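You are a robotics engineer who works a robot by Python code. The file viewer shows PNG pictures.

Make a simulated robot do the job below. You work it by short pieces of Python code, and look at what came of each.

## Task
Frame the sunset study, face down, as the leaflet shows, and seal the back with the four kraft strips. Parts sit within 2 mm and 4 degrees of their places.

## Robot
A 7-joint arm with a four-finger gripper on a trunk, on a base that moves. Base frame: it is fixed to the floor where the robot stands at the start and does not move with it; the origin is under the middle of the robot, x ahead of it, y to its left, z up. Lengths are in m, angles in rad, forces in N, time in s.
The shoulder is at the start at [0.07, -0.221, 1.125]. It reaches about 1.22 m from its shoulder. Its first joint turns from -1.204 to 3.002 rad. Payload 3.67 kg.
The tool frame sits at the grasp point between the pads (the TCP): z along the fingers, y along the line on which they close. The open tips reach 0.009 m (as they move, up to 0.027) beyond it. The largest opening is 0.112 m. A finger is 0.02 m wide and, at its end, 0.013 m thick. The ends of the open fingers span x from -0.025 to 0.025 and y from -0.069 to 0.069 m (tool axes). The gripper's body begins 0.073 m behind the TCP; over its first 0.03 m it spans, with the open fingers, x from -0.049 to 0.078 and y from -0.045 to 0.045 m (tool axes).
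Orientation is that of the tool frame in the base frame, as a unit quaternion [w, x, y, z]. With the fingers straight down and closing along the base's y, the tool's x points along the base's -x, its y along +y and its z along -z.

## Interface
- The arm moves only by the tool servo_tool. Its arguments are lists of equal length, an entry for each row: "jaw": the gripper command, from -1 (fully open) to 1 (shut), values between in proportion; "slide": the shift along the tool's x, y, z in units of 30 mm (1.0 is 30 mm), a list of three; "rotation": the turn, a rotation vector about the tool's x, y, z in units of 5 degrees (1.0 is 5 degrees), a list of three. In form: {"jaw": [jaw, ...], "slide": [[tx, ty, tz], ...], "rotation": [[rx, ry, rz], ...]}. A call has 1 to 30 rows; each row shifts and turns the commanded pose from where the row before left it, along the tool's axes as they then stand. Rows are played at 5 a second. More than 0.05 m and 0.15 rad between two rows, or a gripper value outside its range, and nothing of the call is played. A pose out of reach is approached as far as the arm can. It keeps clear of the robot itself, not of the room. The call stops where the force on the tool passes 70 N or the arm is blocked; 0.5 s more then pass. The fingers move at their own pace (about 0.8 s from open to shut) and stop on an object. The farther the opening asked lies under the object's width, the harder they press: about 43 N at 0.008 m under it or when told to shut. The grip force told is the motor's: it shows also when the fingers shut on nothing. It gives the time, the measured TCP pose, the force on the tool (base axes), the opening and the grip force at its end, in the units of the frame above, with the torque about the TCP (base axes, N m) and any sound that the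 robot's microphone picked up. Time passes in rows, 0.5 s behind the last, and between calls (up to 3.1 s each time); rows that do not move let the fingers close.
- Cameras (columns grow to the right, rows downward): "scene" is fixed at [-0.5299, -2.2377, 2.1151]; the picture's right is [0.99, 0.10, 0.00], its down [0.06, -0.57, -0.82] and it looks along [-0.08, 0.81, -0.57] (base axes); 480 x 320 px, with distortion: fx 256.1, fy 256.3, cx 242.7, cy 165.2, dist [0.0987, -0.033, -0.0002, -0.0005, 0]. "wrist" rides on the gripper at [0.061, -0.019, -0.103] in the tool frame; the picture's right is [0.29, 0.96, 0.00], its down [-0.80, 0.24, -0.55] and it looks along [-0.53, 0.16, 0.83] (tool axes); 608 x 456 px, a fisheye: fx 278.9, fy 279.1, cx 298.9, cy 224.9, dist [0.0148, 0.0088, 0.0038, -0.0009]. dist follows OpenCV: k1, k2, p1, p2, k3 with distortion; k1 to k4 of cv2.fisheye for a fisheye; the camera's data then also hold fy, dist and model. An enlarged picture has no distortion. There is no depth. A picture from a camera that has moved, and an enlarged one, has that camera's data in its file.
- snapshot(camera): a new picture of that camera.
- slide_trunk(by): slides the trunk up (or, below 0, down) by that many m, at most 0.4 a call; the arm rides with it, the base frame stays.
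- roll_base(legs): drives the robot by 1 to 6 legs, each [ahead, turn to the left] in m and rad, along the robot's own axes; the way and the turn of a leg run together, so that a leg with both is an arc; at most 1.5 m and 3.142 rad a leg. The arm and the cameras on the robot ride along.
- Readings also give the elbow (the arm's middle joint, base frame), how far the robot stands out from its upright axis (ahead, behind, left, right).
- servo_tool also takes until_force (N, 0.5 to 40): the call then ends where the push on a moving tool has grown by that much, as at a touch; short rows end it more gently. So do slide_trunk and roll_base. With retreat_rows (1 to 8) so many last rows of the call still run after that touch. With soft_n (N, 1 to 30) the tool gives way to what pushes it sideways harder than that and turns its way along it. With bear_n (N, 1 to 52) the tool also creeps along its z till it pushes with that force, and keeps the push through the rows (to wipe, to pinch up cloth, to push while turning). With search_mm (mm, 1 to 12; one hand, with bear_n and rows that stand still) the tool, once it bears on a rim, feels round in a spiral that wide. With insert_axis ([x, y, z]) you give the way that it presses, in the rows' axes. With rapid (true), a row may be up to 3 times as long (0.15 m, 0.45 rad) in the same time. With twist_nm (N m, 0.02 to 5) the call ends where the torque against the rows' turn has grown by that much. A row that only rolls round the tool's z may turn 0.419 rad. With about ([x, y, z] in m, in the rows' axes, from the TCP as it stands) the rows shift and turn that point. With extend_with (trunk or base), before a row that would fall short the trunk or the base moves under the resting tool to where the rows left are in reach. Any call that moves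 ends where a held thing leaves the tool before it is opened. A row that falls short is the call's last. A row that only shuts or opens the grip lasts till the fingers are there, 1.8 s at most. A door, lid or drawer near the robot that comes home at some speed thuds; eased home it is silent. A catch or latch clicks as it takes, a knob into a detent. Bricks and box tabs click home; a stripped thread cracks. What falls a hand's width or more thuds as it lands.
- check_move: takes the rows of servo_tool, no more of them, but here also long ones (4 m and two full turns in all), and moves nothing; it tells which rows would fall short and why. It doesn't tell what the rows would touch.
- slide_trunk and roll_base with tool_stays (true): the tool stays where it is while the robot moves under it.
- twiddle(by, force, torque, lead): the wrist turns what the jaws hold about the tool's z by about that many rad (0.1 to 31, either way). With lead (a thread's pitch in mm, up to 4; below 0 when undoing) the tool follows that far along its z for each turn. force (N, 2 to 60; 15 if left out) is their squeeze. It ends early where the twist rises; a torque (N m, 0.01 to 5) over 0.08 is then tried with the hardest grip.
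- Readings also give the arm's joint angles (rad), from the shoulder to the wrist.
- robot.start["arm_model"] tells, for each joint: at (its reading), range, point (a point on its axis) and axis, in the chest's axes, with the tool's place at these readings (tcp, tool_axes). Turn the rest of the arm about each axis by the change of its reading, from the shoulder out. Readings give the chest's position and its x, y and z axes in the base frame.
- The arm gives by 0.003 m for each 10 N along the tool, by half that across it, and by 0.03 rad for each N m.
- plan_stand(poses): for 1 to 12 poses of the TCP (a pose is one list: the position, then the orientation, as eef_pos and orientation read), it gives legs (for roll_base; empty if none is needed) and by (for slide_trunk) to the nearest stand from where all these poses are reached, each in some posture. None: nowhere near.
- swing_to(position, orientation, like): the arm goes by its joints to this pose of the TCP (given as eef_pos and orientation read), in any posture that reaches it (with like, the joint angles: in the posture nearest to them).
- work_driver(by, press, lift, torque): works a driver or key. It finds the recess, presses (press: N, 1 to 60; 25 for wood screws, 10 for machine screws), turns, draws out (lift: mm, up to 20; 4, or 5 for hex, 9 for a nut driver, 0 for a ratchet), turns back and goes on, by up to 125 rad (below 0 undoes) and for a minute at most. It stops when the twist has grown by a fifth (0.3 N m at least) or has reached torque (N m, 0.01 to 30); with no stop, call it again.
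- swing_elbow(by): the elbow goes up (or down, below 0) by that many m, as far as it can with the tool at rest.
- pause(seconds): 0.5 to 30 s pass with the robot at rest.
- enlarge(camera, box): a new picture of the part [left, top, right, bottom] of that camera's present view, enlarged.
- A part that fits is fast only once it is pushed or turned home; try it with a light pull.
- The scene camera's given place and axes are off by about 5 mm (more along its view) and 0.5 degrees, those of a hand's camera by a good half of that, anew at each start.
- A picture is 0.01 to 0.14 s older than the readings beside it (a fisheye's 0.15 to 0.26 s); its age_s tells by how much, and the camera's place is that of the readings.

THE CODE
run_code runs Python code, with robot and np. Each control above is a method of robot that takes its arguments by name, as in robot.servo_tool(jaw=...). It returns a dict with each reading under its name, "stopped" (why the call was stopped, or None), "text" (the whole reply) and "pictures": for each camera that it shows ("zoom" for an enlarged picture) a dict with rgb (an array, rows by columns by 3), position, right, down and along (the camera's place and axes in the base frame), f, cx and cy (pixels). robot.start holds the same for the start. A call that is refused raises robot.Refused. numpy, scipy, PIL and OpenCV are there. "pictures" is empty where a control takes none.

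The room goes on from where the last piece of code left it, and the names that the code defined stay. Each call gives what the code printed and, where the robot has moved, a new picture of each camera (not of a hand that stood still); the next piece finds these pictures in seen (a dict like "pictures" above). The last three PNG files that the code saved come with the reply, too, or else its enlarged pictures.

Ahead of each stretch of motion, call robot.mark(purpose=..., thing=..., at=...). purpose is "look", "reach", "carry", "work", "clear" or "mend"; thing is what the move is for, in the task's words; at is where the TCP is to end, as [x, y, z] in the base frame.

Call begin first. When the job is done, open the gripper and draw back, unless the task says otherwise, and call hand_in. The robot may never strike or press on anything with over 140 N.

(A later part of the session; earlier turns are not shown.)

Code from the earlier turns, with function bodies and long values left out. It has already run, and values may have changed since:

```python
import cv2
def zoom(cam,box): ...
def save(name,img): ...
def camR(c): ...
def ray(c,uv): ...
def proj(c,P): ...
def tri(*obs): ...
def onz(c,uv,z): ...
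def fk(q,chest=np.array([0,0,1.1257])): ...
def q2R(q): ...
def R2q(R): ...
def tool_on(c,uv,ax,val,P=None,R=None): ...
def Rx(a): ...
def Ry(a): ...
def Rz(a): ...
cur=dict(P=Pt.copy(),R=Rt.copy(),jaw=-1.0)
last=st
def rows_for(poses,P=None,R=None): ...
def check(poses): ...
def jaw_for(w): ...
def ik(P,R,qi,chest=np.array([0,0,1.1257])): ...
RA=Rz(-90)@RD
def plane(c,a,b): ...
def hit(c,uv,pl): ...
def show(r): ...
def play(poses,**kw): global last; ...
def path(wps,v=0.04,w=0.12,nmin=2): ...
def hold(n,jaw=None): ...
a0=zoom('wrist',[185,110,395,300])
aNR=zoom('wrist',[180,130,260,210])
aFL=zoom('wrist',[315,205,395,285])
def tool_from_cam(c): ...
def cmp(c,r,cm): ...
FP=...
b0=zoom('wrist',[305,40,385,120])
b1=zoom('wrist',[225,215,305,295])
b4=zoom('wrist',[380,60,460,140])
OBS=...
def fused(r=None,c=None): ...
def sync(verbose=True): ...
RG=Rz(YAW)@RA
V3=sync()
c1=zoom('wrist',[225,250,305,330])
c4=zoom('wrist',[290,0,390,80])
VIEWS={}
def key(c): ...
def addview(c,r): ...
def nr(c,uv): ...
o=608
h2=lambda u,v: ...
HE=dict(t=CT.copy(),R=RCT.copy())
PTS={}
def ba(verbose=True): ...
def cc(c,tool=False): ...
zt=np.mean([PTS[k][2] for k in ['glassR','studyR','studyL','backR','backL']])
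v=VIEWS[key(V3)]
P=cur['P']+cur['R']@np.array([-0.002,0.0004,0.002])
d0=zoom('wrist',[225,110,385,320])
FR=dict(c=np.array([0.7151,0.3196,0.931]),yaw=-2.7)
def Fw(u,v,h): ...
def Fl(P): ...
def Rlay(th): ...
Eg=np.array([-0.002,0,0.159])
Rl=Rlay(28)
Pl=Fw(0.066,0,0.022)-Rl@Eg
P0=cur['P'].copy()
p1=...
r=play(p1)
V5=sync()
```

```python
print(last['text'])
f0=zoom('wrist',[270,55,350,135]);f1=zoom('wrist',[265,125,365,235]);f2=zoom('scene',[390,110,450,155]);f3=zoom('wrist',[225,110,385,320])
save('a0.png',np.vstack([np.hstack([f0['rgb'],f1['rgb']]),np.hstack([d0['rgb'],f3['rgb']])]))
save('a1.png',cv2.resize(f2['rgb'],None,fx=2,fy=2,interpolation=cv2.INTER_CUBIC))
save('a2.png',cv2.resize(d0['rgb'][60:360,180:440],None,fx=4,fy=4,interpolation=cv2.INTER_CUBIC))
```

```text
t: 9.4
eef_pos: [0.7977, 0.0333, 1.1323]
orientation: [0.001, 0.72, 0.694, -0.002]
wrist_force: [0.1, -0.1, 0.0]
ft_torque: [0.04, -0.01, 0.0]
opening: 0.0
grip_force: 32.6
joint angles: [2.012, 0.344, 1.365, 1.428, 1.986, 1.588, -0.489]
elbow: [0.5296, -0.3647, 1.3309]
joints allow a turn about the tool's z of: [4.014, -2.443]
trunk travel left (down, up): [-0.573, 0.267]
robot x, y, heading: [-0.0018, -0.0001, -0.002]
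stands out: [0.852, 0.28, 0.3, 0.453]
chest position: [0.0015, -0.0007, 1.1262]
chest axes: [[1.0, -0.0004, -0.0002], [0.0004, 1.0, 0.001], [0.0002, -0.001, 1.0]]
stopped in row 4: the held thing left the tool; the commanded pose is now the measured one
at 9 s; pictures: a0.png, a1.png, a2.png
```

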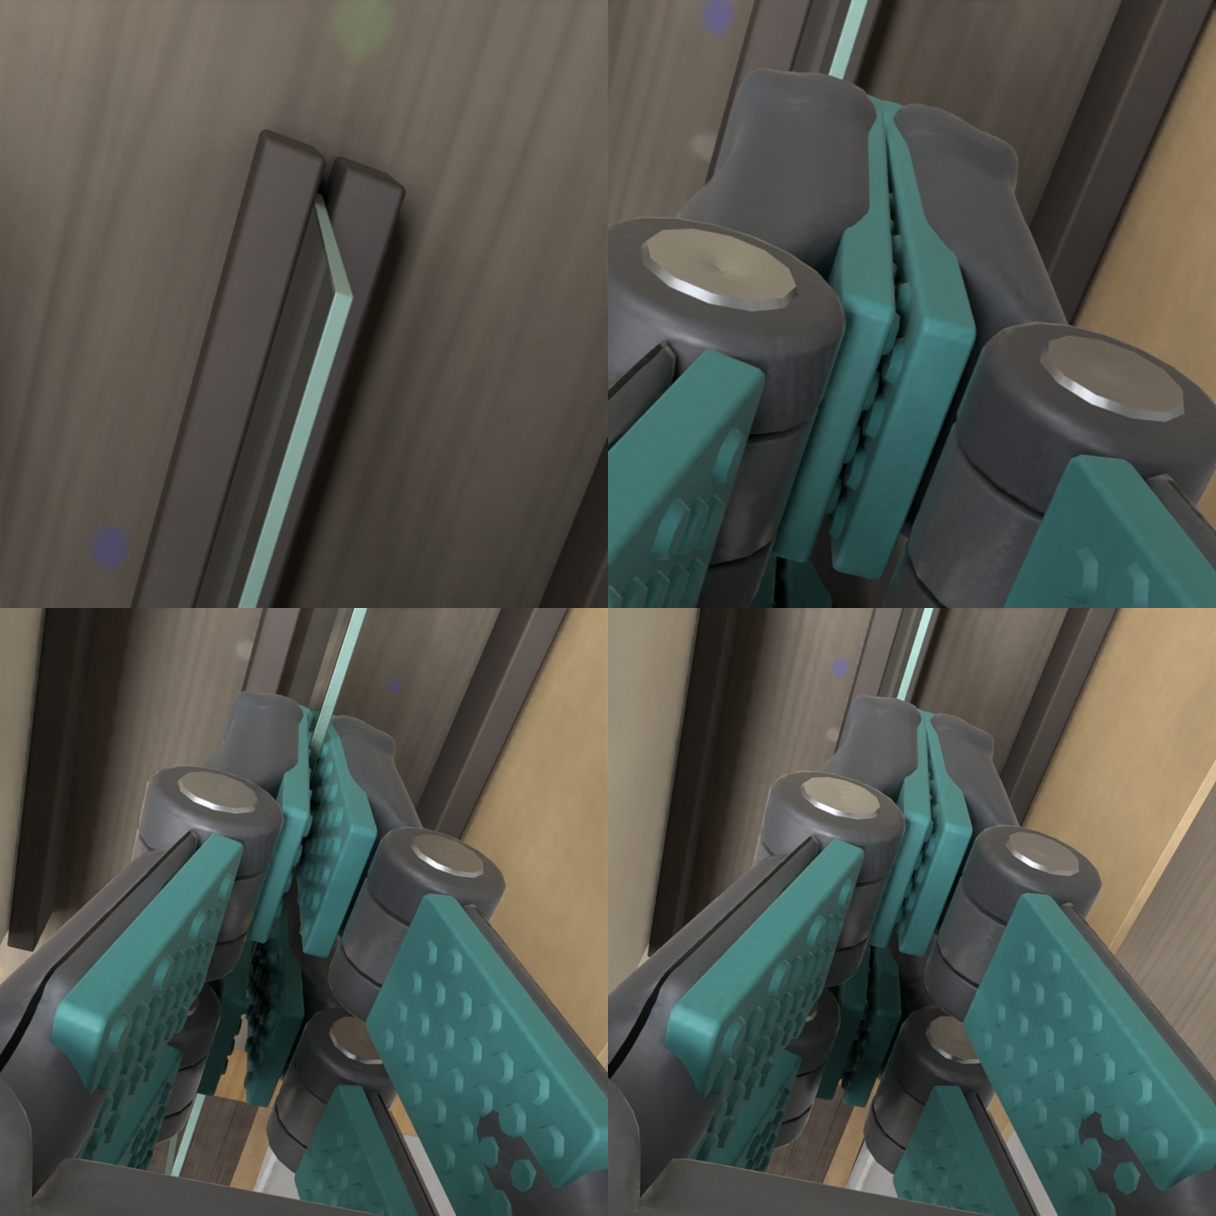

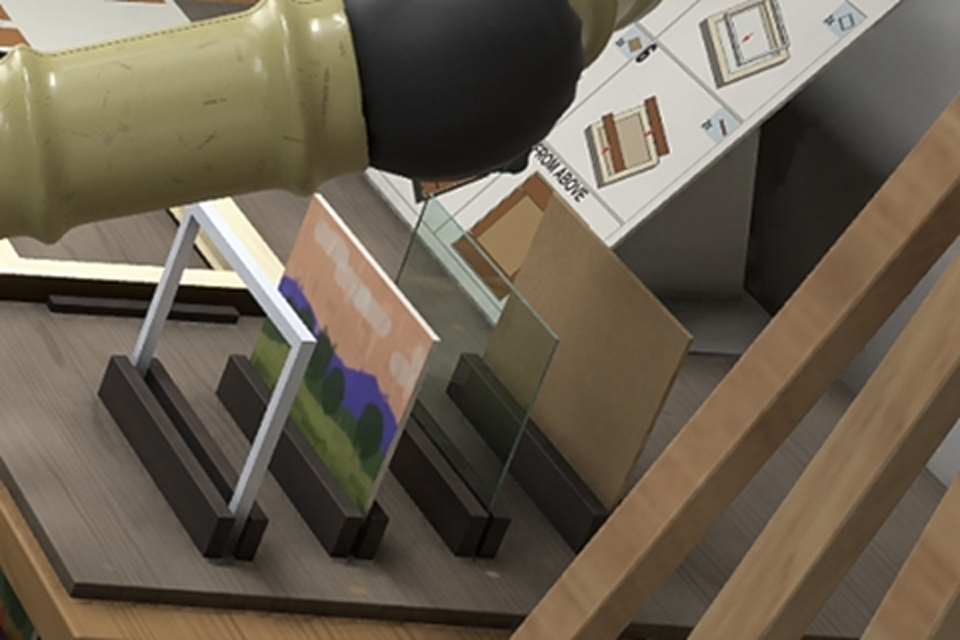

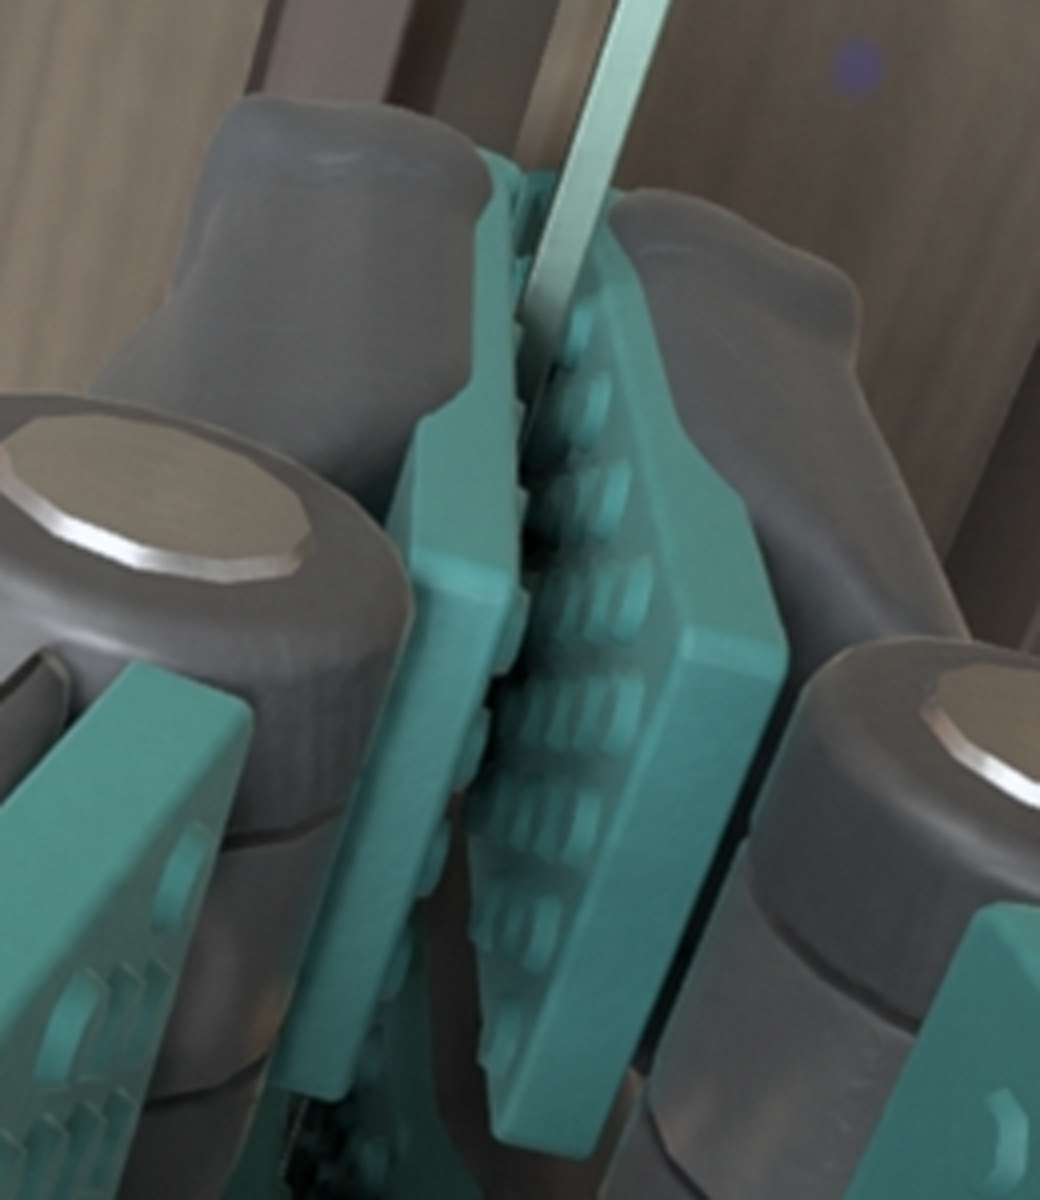

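```python
o=608
f4=zoom('wrist',[395,75,475,155]);f5=zoom('wrist',[180,45,260,125]);f6=zoom('wrist',[350,65,430,145]);f7=zoom('wrist',[135,40,215,120])
save('a0.png',np.vstack([np.hstack([f4['rgb'],f5['rgb']]),np.hstack([f6['rgb'],f7['rgb']])]))
def up(img,x0,y0,w,k=4,gam=0.6):
    im=cv2.resize(img[y0:y0+w,x0:x0+w],None,fx=k,fy=k,interpolation=cv2.INTER_CUBIC);return 255*(im/255.)**gam
save('a1.png',np.hstack([up(f0['rgb'],220,110,200,3),up(b0['rgb'],135,170,200,3),up(c4['rgb'],160,150,200,3)]))
print(f0['f'],b0['f'],c4['f'])
```

```text
1659.9 1496.2 1221.3
at 9 s; pictures: a0.png, a1.png
```

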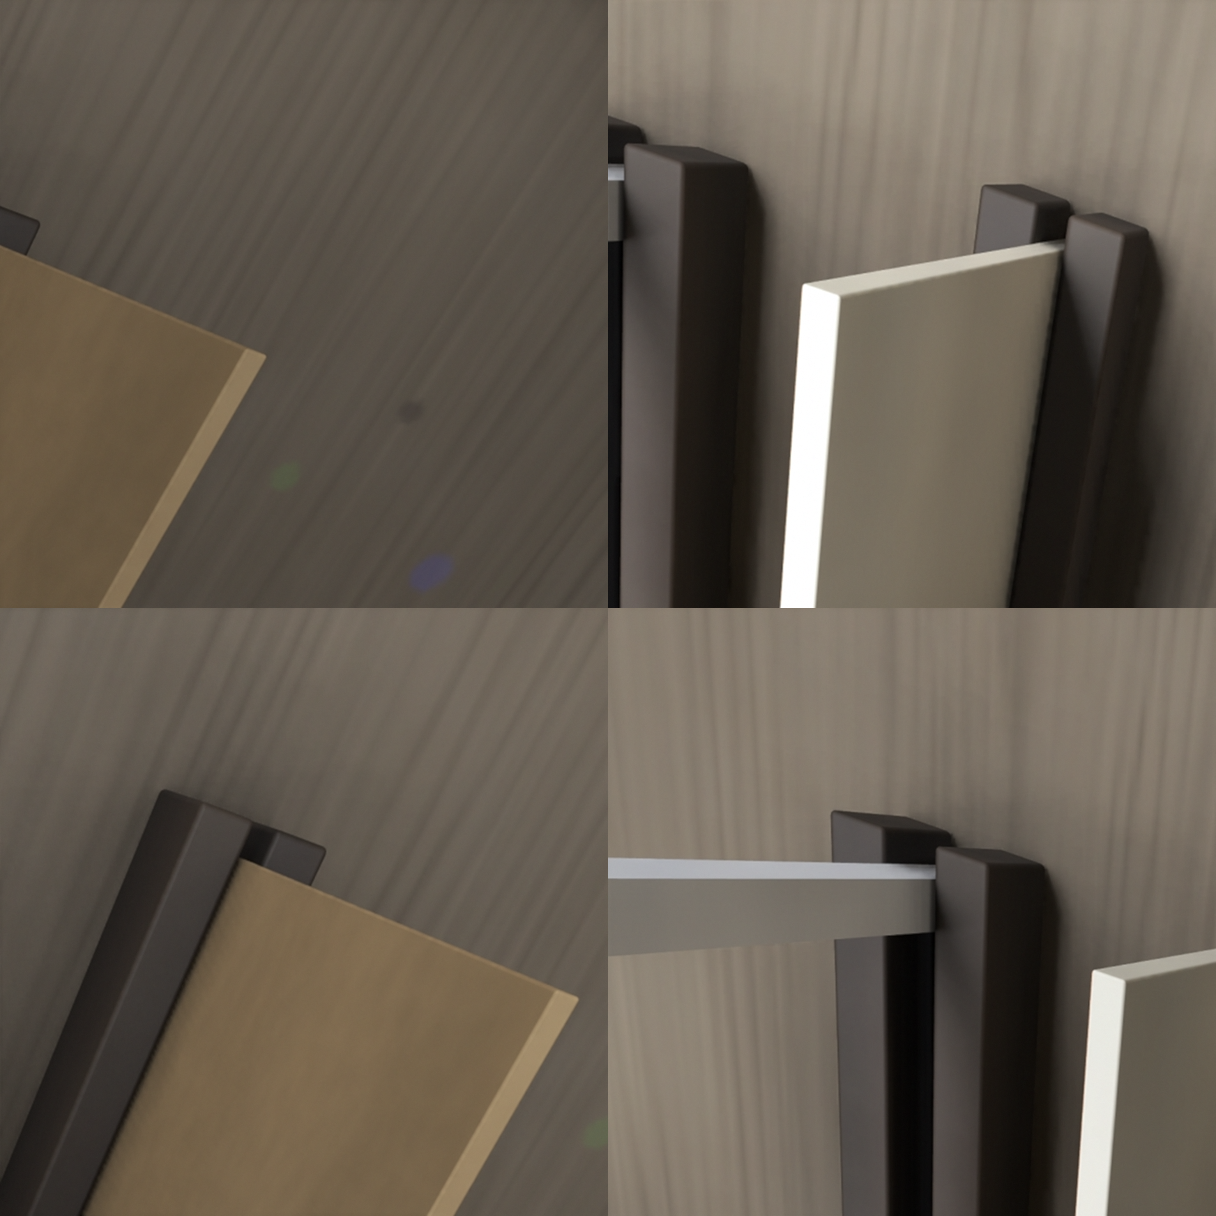

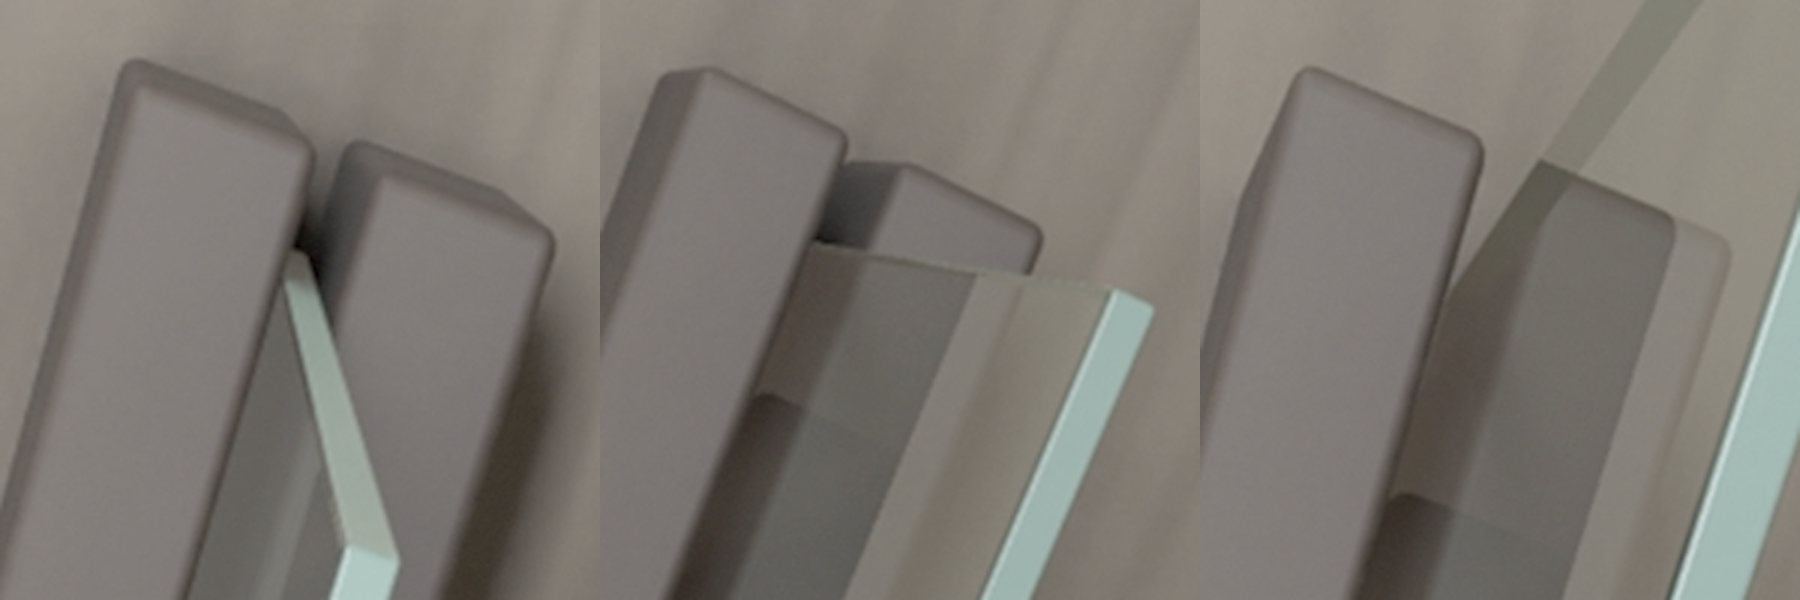

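```python
o=608
OBS['backL'].append((f4,(256,352.5)));OBS['studyL'].append((f5,(822-o,289.5)));OBS['spotg'].append((f0,(361,24)))
OBS['spotk']=[(b4,(515,493)),(f4,(411,411))];OBS['spotg2']=[(b4,(393,547)),(f4,(285,476))]
OBS['railA']=[(f0,(220+315/3,110+155/3)),(b0,(135+(851-600)/3,170+138/3)),(c4,(160+(1486-1200)/3,150+142/3))]
OBS['railB']=[(f0,(220+557/3,110+240/3)),(b0,(135+(1046-600)/3,170+230/3)),(c4,(160+(1733-1200)/3,150+242/3))]
ba()
zt=np.mean([PTS[k][2] for k in ['glassR','studyR','studyL','backR','backL']]);zr=PTS['railA'][2]
print('glass L now',onz(cc(f0),(220+373/3,110+553/3),zt),'before',onz(cc(b0),(312.5,269),zt))
print('slot',onz(cc(f0),(220+315/3,110+155/3),zr),onz(cc(f0),(220+380/3,110+172/3),zr),onz(cc(f0),(220+135/3,110+80/3),zr),onz(cc(f0),(220+557/3,110+240/3),zr))
print('glass bottom',onz(cc(f0),(220+296/3,110+250/3),0.912))
print('thick',np.linalg.norm(onz(cc(f0),(220+346/3,110+545/3),zt)-onz(cc(f0),(220+401/3,110+562/3),zt)))
# pad gap
for n,c,uvs in [('held',d0,[(180+522/4,60+175/4),(180+560/4,60+172/4),(180+510/4,60+598/4),(180+685/4,60+640/4)]),('empty',f1,[(883-o,103),(890-o,320),(926-o,330)])]:
    print(n,[tool_on(cc(c,True),uv,0,0.0246,np.zeros(3),np.eye(3)) for uv in uvs])
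print('glass top in tool',[tool_on(cc(d0,True),uv,2,0.011,np.zeros(3),np.eye(3)) for uv in [(360,0),(320,125),(175,568)]])
```

```text
cost 32.50864230061497 279 dt mm [-2.0805  2.4374 -1.1866] +- [0.4228 0.3087 0.9457] dR deg [-0.0818  0.2387  0.0978] +- [0.1095 0.1459 0.0898] pads [0.0246 0.0054 0.057  0.017  0.0084 0.027  0.0457]
[[-0.36  0.01  0.36  0.01 -0.03 -0.04]
 [ 0.35 -0.38 -0.4  -0.01  0.03  0.05]
 [ 0.45  0.02  0.28  0.02 -0.04  0.01]
 [-0.26 -0.08 -0.11 -0.02 -0.03 -0.02]
 [-0.14  0.46 -0.13 -0.    0.06 -0.01]]
glassR [ 0.7915 -0.121   1.0596]
studyR [ 0.7179 -0.1287  1.0606]
studyL [0.7268 0.0701 1.0598]
backR [ 0.87   -0.1128  1.059 ]
spacL1 [0.6462 0.0615 1.0594]
spacL2 [0.655  0.0612 1.0599]
oNL [0.6209 0.4499 0.9304]
iNL [0.6447 0.4237 0.9309]
backL [0.878  0.087  1.0614]
spacR1 [ 0.6381 -0.1359  1.0611]
spacR2 [ 0.6459 -0.1367  1.0606]
s1a [0.6306 0.554  0.9483]
s1b [0.6331 0.5907 0.9474]
s2c [0.7477 0.6015 0.9502]
s2b [0.6355 0.6435 0.9467]
spot1 [0.5923 0.5269 0.9096]
blk [0.6619 0.5454 0.9092]
spotg [0.8032 0.1033 0.9142]
leafc [0.9377 0.1709 0.9155]
leafd [0.9427 0.2028 0.9273]
spotk [1.0013 0.0791 0.909 ]
spotg2 [0.9808 0.0592 0.9103]
railA [0.8011 0.0845 0.9429]
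railB [0.8141 0.084  0.9425]
glass L now [0.7988 0.0783 1.0601] before [0.8004 0.0787 1.0601]
slot [0.8011 0.0845 0.9429] [0.8045 0.0847 0.9429] [0.7915 0.0854 0.9429] [0.8141 0.0841 0.9429]
glass bottom [0.8033 0.0789 0.912 ]
thick 0.0018180311057900158
held [array([ 0.0246, -0.0011,  0.0245]), array([0.0246, 0.0007, 0.0267]), array([ 0.0246, -0.003 , -0.0211]), array([ 0.0246,  0.0026, -0.0205])]
empty [array([0.0246, 0.0001, 0.025 ]), array([ 0.0246, -0.0015, -0.0218]), array([ 0.0246,  0.0009, -0.0218])]
glass top in tool [array([ 0.0442, -0.0004,  0.011 ]), array([ 0.0255, -0.0003,  0.011 ]), array([-0.0833, -0.    ,  0.011 ])]
at 9 s; pictures: none, as the robot has not moved
```

```python
YAW=-2.6;RG=Rz(YAW)@RA
PG=np.array([0.7983,-0.0212,1.065])
robot.mark(purpose='mend',thing='glass',at=PG.tolist())
r=play(path([(PG+[0,0.003,0.04],RG,jaw_for(0.032)),(PG,RG,jaw_for(0.03))],v=0.018))
V6=robot.snapshot(camera='wrist')['pictures']['wrist'];cmp(V6,r,cur);addview(V6,r)
e0=zoom('wrist',[225,110,385,320])
```

```text
t 11.3 pos [0.7975, -0.02, 1.0641] err mm [-0.8  1.2 -0.9] rot err deg [-0.08  0.08  0.01] F [0.1, -0.6, 0.6] T [0.02, -0.03, -0.02] open 0.0292 grip 0.0 stopped None
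   q [1.963, 0.447, 1.314, 1.534, 1.925, 1.511, -0.496] elbow [0.5194, -0.4115, 1.3039] chest [-0.0001, 0.0, 1.1248]
    {"joints allow a turn about the tool's z of": [4.014, -2.443]}
  cam [-2.   1.5 -0.2] [-0.1   0.06 -0.07]
  eef [-0.8  1.2 -0.9] [-0.08  0.08  0.01]
  fk [-1.2 -0.  -1.3] [-0.15  0.01  0.04]
at 11 s; pictures: scene, wrist, 071_zoom.png
```

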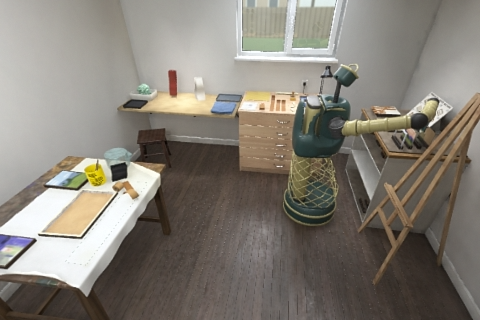

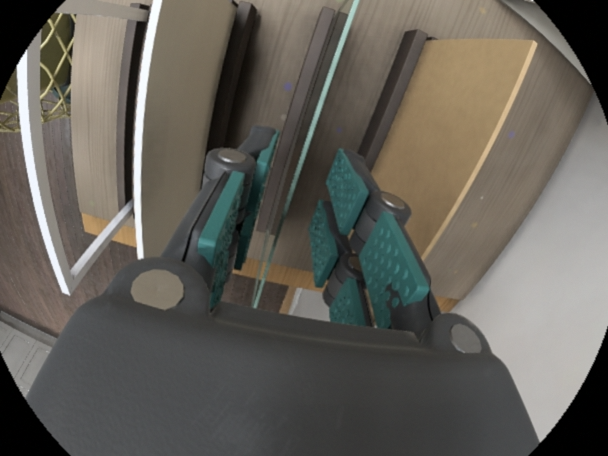

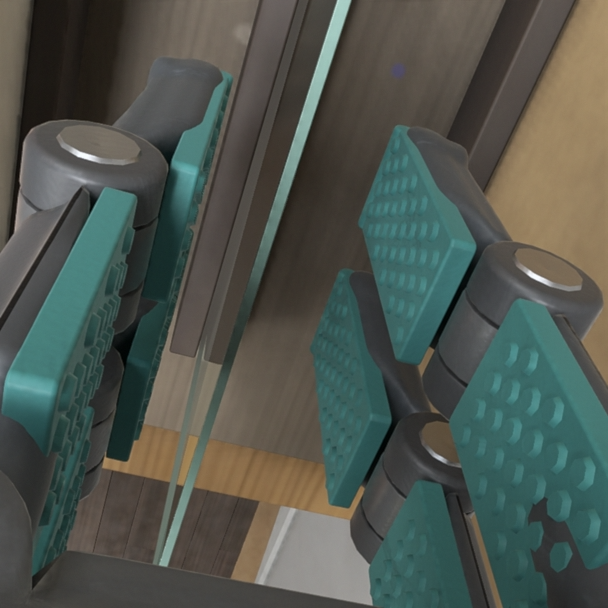

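```python
P=cur['P']+np.array([0.0015,-0.0005,0]);R=cur['R']
r=play([(P,R,jaw_for(0.018)),(P,R,jaw_for(0.01)),(P,R,1),(P,R,1),(P,R,1),(P,R,1)])
e1_=zoom('wrist',[265,125,365,235])
robot.mark(purpose='carry',thing='glass',at=[0.645,0.323,0.96])
r=play([(P+[0,0,0.002*i],R,1) for i in range(1,6)],until_force=8)
e2_=zoom('wrist',[265,125,365,235])
save('a0.png',np.hstack([e1_['rgb'],e2_['rgb']]))
```

```text
t 13.0 pos [0.7994, -0.0214, 1.0638] err mm [-0.4  0.3 -1.2] rot err deg [-0.08  0.08 -0.15] F [-1.0, 0.7, 1.3] T [-0.01, 0.06, -0.06] open 0.002 grip 38.3 stopped None
   q [1.963, 0.447, 1.314, 1.529, 1.927, 1.513, -0.497] elbow [0.5194, -0.4115, 1.3039] chest [-0.0002, -0.0001, 1.1248]
    {'mean force': [-0.13, 0.41, 0.32], "joints allow a turn about the tool's z of": [4.014, -2.443]}
t 14.4 pos [0.7989, -0.0203, 1.0739] err mm [-0.9  1.4 -1.1] rot err deg [0.   0.   0.01] F [-0.5, 0.3, -1.1] T [-0.02, 0.02, -0.05] open 0.002 grip 38.8 stopped None
   q [1.972, 0.443, 1.319, 1.522, 1.936, 1.522, -0.503] elbow [0.5208, -0.4157, 1.3067] chest [-0.0001, -0.0001, 1.1247]
    {"joints allow a turn about the tool's z of": [4.014, -2.443]}
at 14 s; pictures: scene, wrist, a0.png
```

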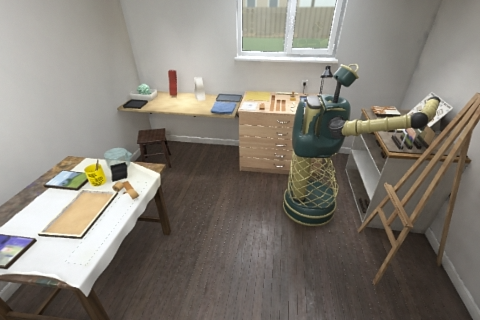

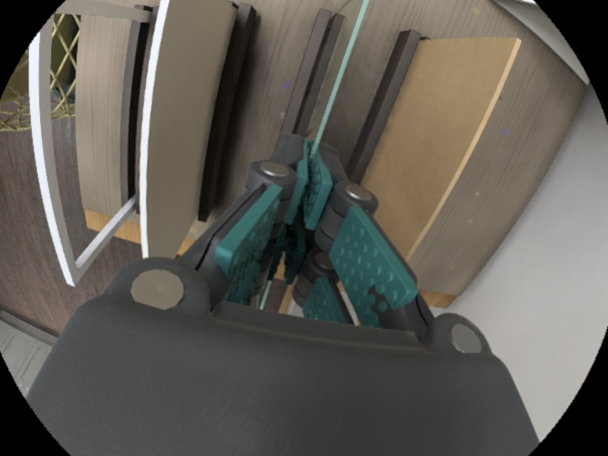

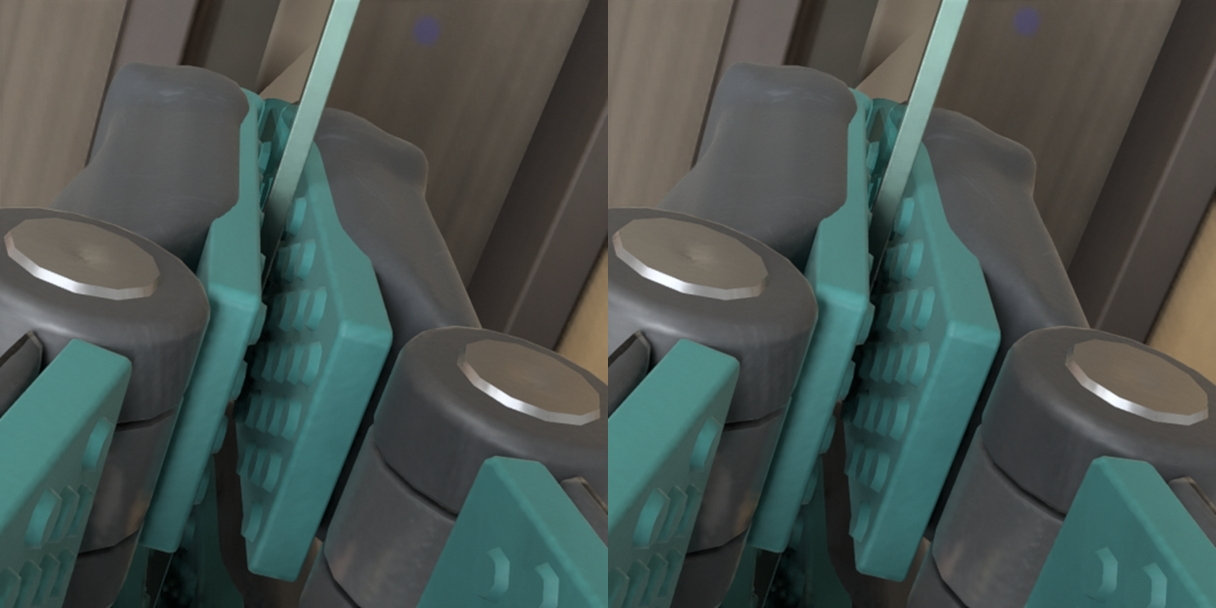

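```python
P=cur['P'].copy()
r=play([(P+[0,0,0.005*i],R,1) for i in range(1,8)],until_force=8)
e3_=zoom('wrist',[265,125,365,235]);s_=zoom('scene',[390,105,450,150])
save('a0.png',np.hstack([e2_['rgb'],e3_['rgb']]));save('a1.png',cv2.resize(s_['rgb'],None,fx=2,fy=2,interpolation=cv2.INTER_CUBIC))
```

```text
t 16.2 pos [0.7987, -0.0223, 1.1104] err mm [-1.1 -0.6  0.4] rot err deg [0.   0.   0.01] F [-0.3, -1.2, -0.9] T [-0.01, 0.01, -0.03] open 0.002 grip 39.1 stopped None
   q [2.005, 0.436, 1.335, 1.494, 1.963, 1.562, -0.517] elbow [0.5159, -0.4109, 1.3236] chest [-0.0001, -0.0002, 1.1247]
    {"joints allow a turn about the tool's z of": [4.014, -2.443]}
at 16 s; pictures: scene, wrist, a0.png, a1.png
```

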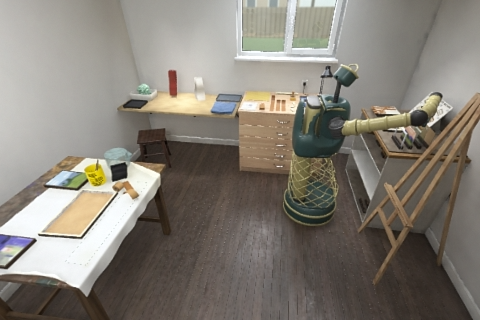

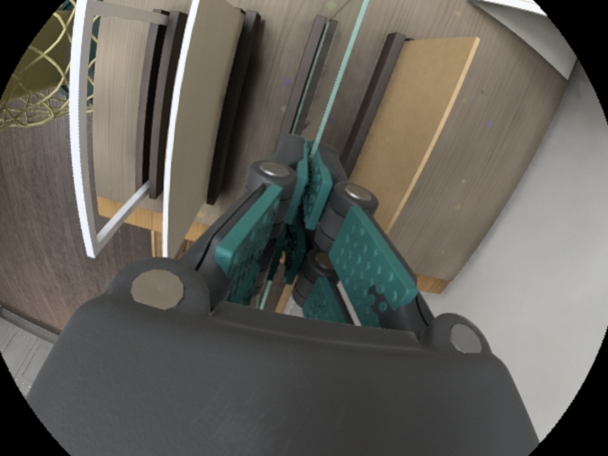

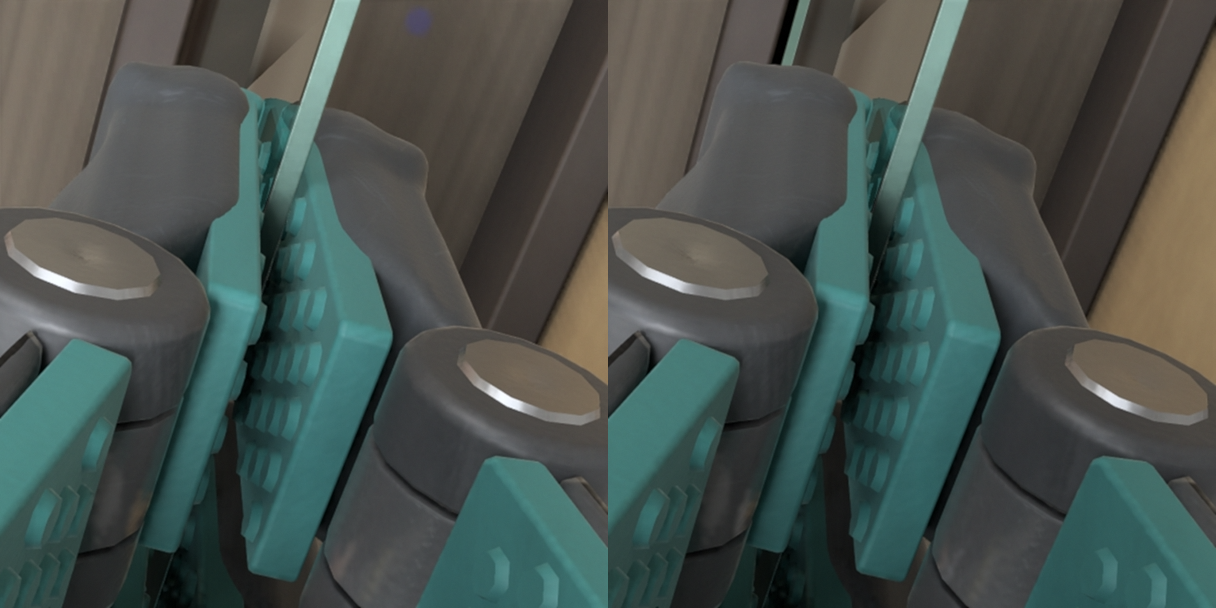

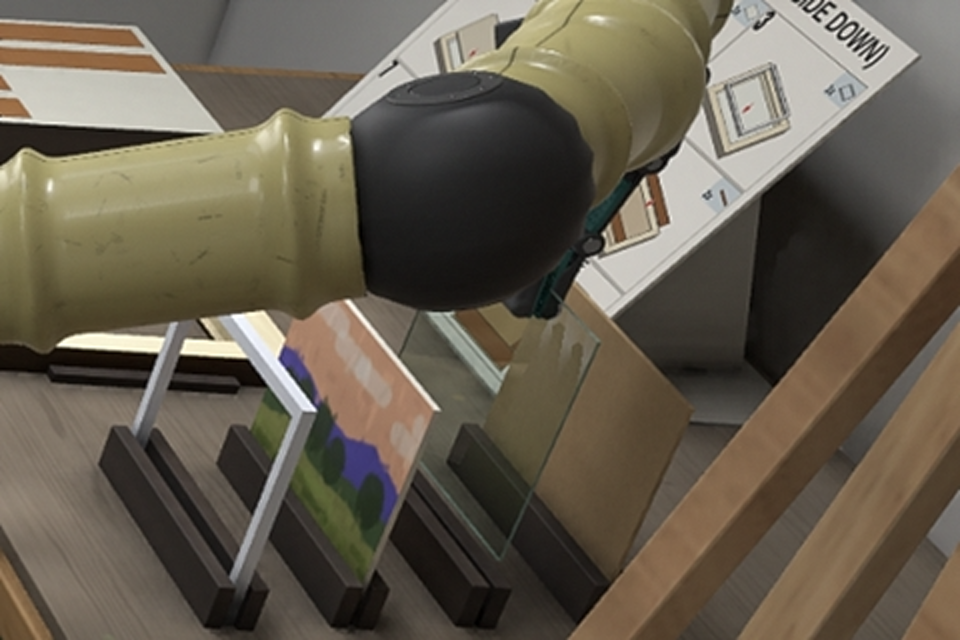

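```python
def path_about(wps,E,v=0.03,w=0.1,nmin=2):
    """wps give the place of tool point E"""
    keep=cur['P'].copy();cur['P']=keep+cur['R']@E
    try: p=path(wps,v,w,nmin)
    finally: cur['P']=keep
    return [(a-R@E,R,j) for a,R,j in p]
V7=robot.snapshot(camera='wrist')['pictures']['wrist'];hang0=zoom('wrist',[290,0,390,80])
Eg=np.array([0,0,0.152])
E0=cur['P']+cur['R']@Eg;print(E0)
p1=path_about([(E0+[0.002,0.04,0.012],RG,1),([0.803,0.19,0.972],Rlay(86),1),(Fw(0.068,-0.02,0.034),Rlay(62),1),(Fw(0.066,0,0.022),Rlay(30),1)],Eg,v=0.028,w=0.085)
print(len(p1))
r=play(p1)
V8=robot.snapshot(camera='wrist')['pictures']['wrist'];cmp(V8,r,cur);addview(V8,r)
```

```text
[ 0.7998 -0.0217  0.958 ]
21
t 20.9 pos [0.6475, 0.3241, 1.0278] err mm [-2.   1.4 -1.2] rot err deg [-0.05  0.05 -0.14] F [-0.1, 0.3, -1.6] T [0.0, 0.12, -0.01] open 0.002 grip 38.7 stopped None
   q [2.26, -0.265, 1.096, 1.808, 1.161, 1.344, 0.661] elbow [0.4612, -0.0537, 1.4247] chest [-0.0001, 0.0001, 1.1246]
    {"joints allow a turn about the tool's z of": [2.967, -0.524]}
  cam [-0.7  0.3 -0.1] [-0.05  0.27 -0.13]
  eef [-2.   1.4 -1.2] [-0.05  0.05 -0.14]
  fk [-1.7  1.4  1.1] [-0.05  0.08 -0.15]
at 21 s; pictures: scene, wrist, 083_zoom.png
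```

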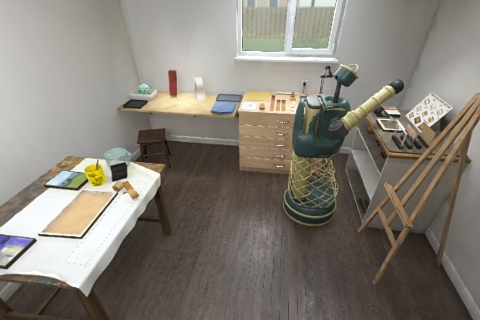

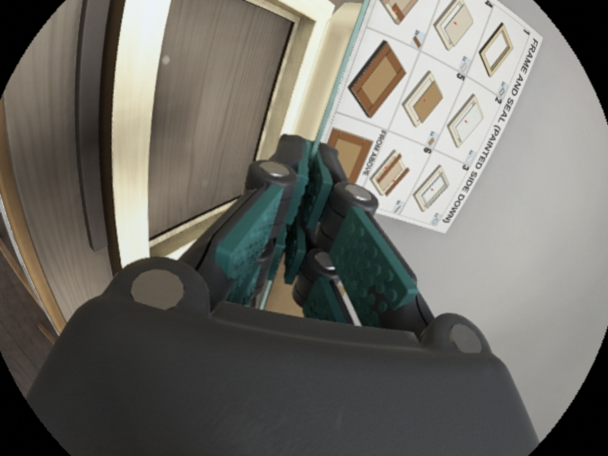

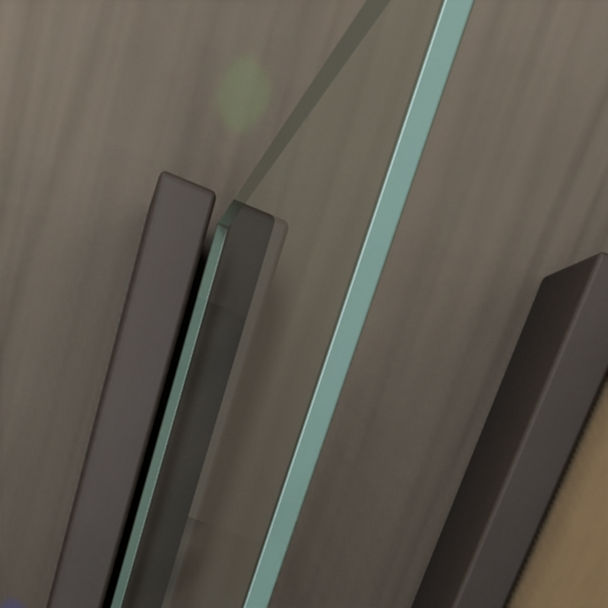

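```python
h0=zoom('wrist',[275,0,375,80]);h1=zoom('wrist',[115,190,215,280]);h2_=zoom('wrist',[100,0,200,100]);h3=zoom('wrist',[240,80,340,180]);h4=zoom('wrist',[330,0,550,240]);h5=zoom('wrist',[225,250,305,330])
save('a0.png',np.vstack([np.hstack([h0['rgb'],h1['rgb']]),np.hstack([h2_['rgb'],h3['rgb']])]))
save('a1.png',cv2.resize(np.rot90(h4['rgb']),None,fx=2,fy=2,interpolation=cv2.INTER_CUBIC))
s_=zoom('scene',[355,95,415,140]);save('a2.png',cv2.resize(s_['rgb'],None,fx=2,fy=2,interpolation=cv2.INTER_CUBIC))
```

```text
at 21 s; pictures: a0.png, a1.png, a2.png
```

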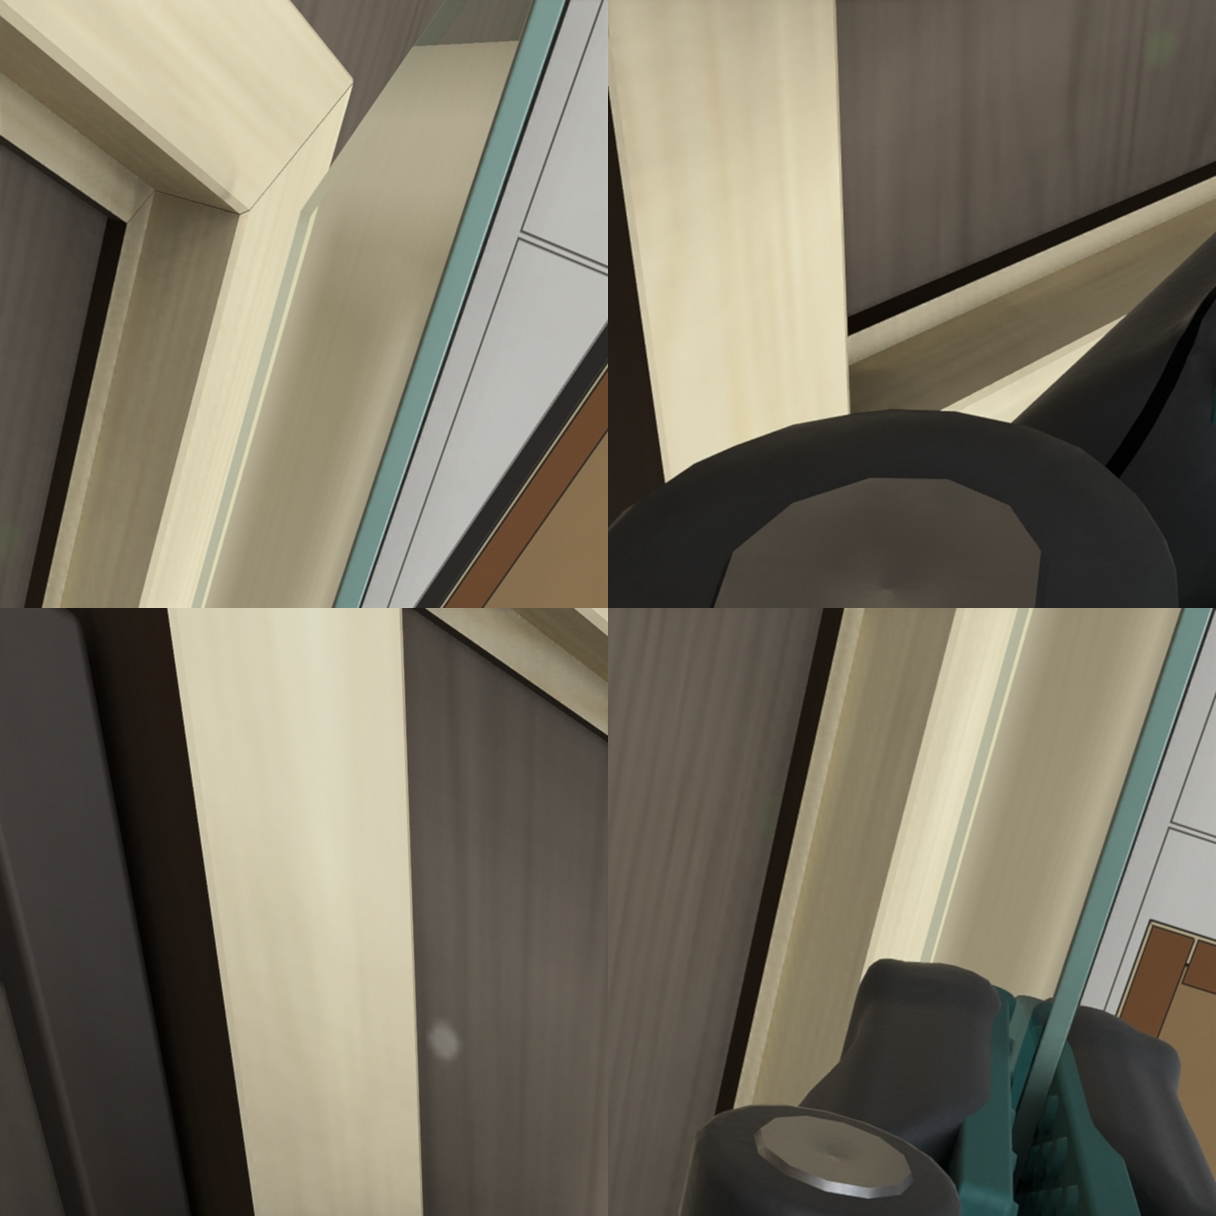

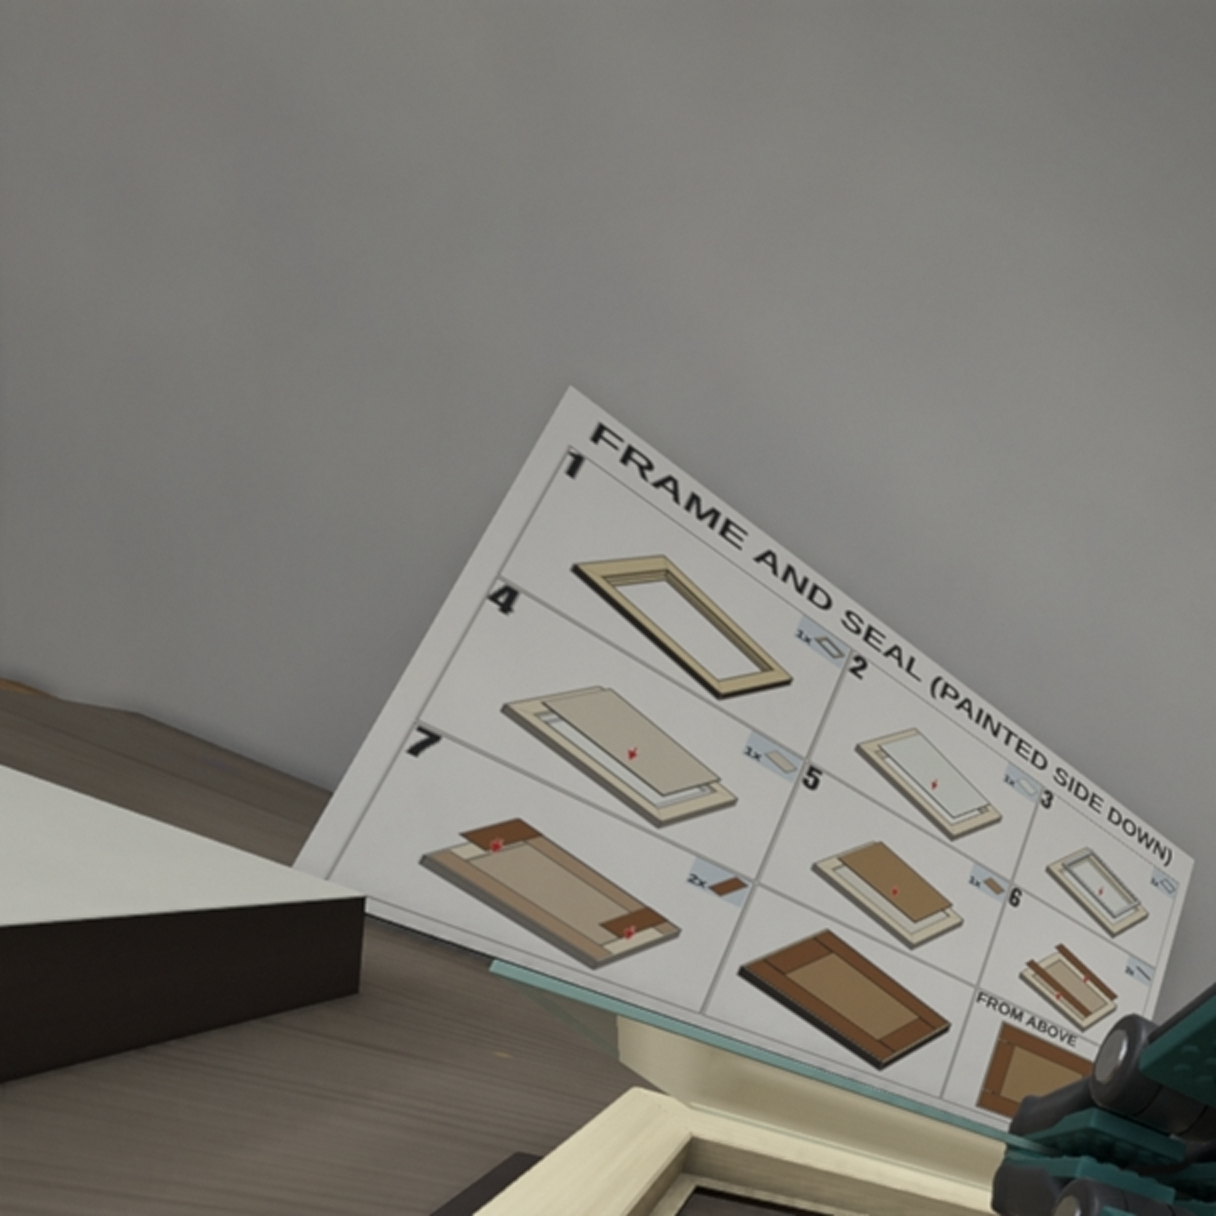

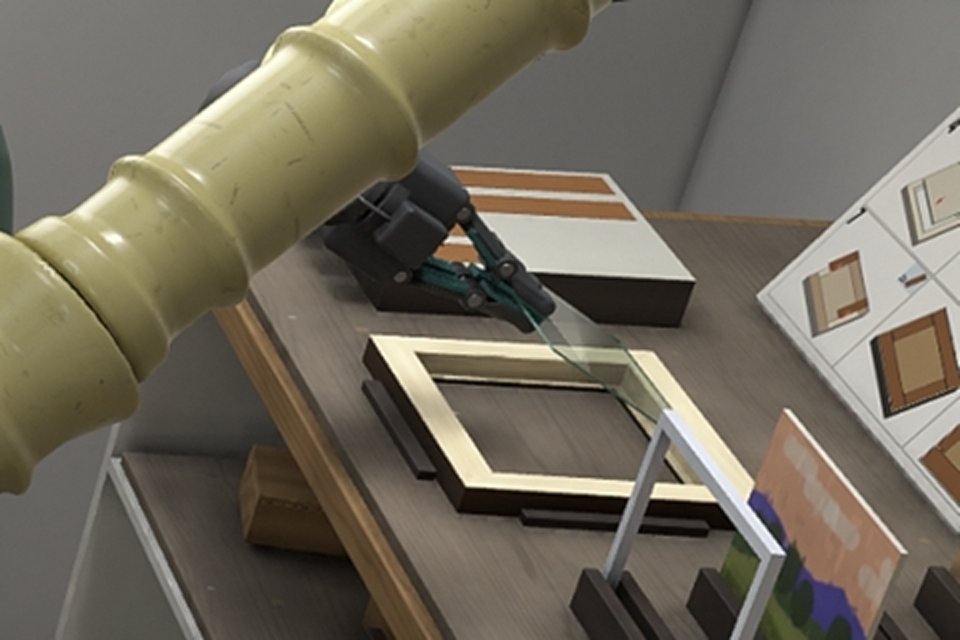

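```python
o=608
OBS.update(oFL=[FP['oFL'],(h0,(353,81))],wFL=[(aFL,(922-o,950-o)),(h0,(239,214))],lFL=[(aFL,(909-o,904-o)),(h0,(155,190))],pFL=[(aFL,(884-o,884-o)),(h0,(127,223))],
  spotw=[(h2_,(444,1041-o)),(a0,(391,222))],spotg3=[(h1,(1160-o,47)),(aNR,(555,591))])
OBS['leafd'].append((h3,(1151-o,920-o)));OBS['leafd'].pop()
ba(False)
print(HE['t'],[(k,PTS[k]) for k in ['oNL','iNL','oFL','wFL','lFL','pFL','spotw','spotg3','studyL','studyR','spot1']])
zf=(PTS['oFL'][2]+PTS['oNL'][2])/2
Q={k:onz(cc(v_[0]),v_[1],zf-(0.001 if k[0]=='i' else 0)) for k,v_ in FP.items()};print(zf,np.mean(list(Q.values()),0))
for a,b in ['NR NL'.split(),'FR FL'.split(),'NR FR'.split(),'NL FL'.split()]:
    print(a,b,[round(float(np.linalg.norm(Q[t+a]-Q[t+b])),4) for t in 'oi'],np.rad2deg(np.arctan2(*(Q['o'+b]-Q['o'+a])[[1,0]])).round(2))
save('a0.png',np.hstack([up(h0['rgb'],220,150,130,5,1.5),up(h4['rgb'],70,200,130,5,1)]))
print(VIEWS[key(V8)]['Pe']-cur['P'])
```

```text
[ 0.0589 -0.0166 -0.1041] [('oNL', array([0.6209, 0.4501, 0.9308])), ('iNL', array([0.6447, 0.4239, 0.9312])), ('oFL', array([0.8197, 0.44  , 0.9338])), ('wFL', array([0.7938, 0.4163, 0.9328])), ('lFL', array([0.7938, 0.4163, 0.9162])), ('pFL', array([0.7876, 0.4106, 0.9161])), ('spotw', array([0.6609, 0.3655, 0.9112])), ('spotg3', array([0.7115, 0.2583, 0.9124])), ('studyL', array([0.7269, 0.0701, 1.0597])), ('studyR', array([ 0.718 , -0.1287,  1.0604])), ('spot1', array([0.5924, 0.5271, 0.91  ]))]
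0.9322854065000512 [0.7149 0.3199 0.9318]
NR NL [0.2507, 0.2013] 87.3
FR FL [0.2511, 0.2006] 87.25
NR FR [0.2006, 0.1504] -2.8
NL FL [0.2008, 0.1506] -2.66
[-0.0013  0.0006 -0.0004]
at 21 s; pictures: a0.png
```

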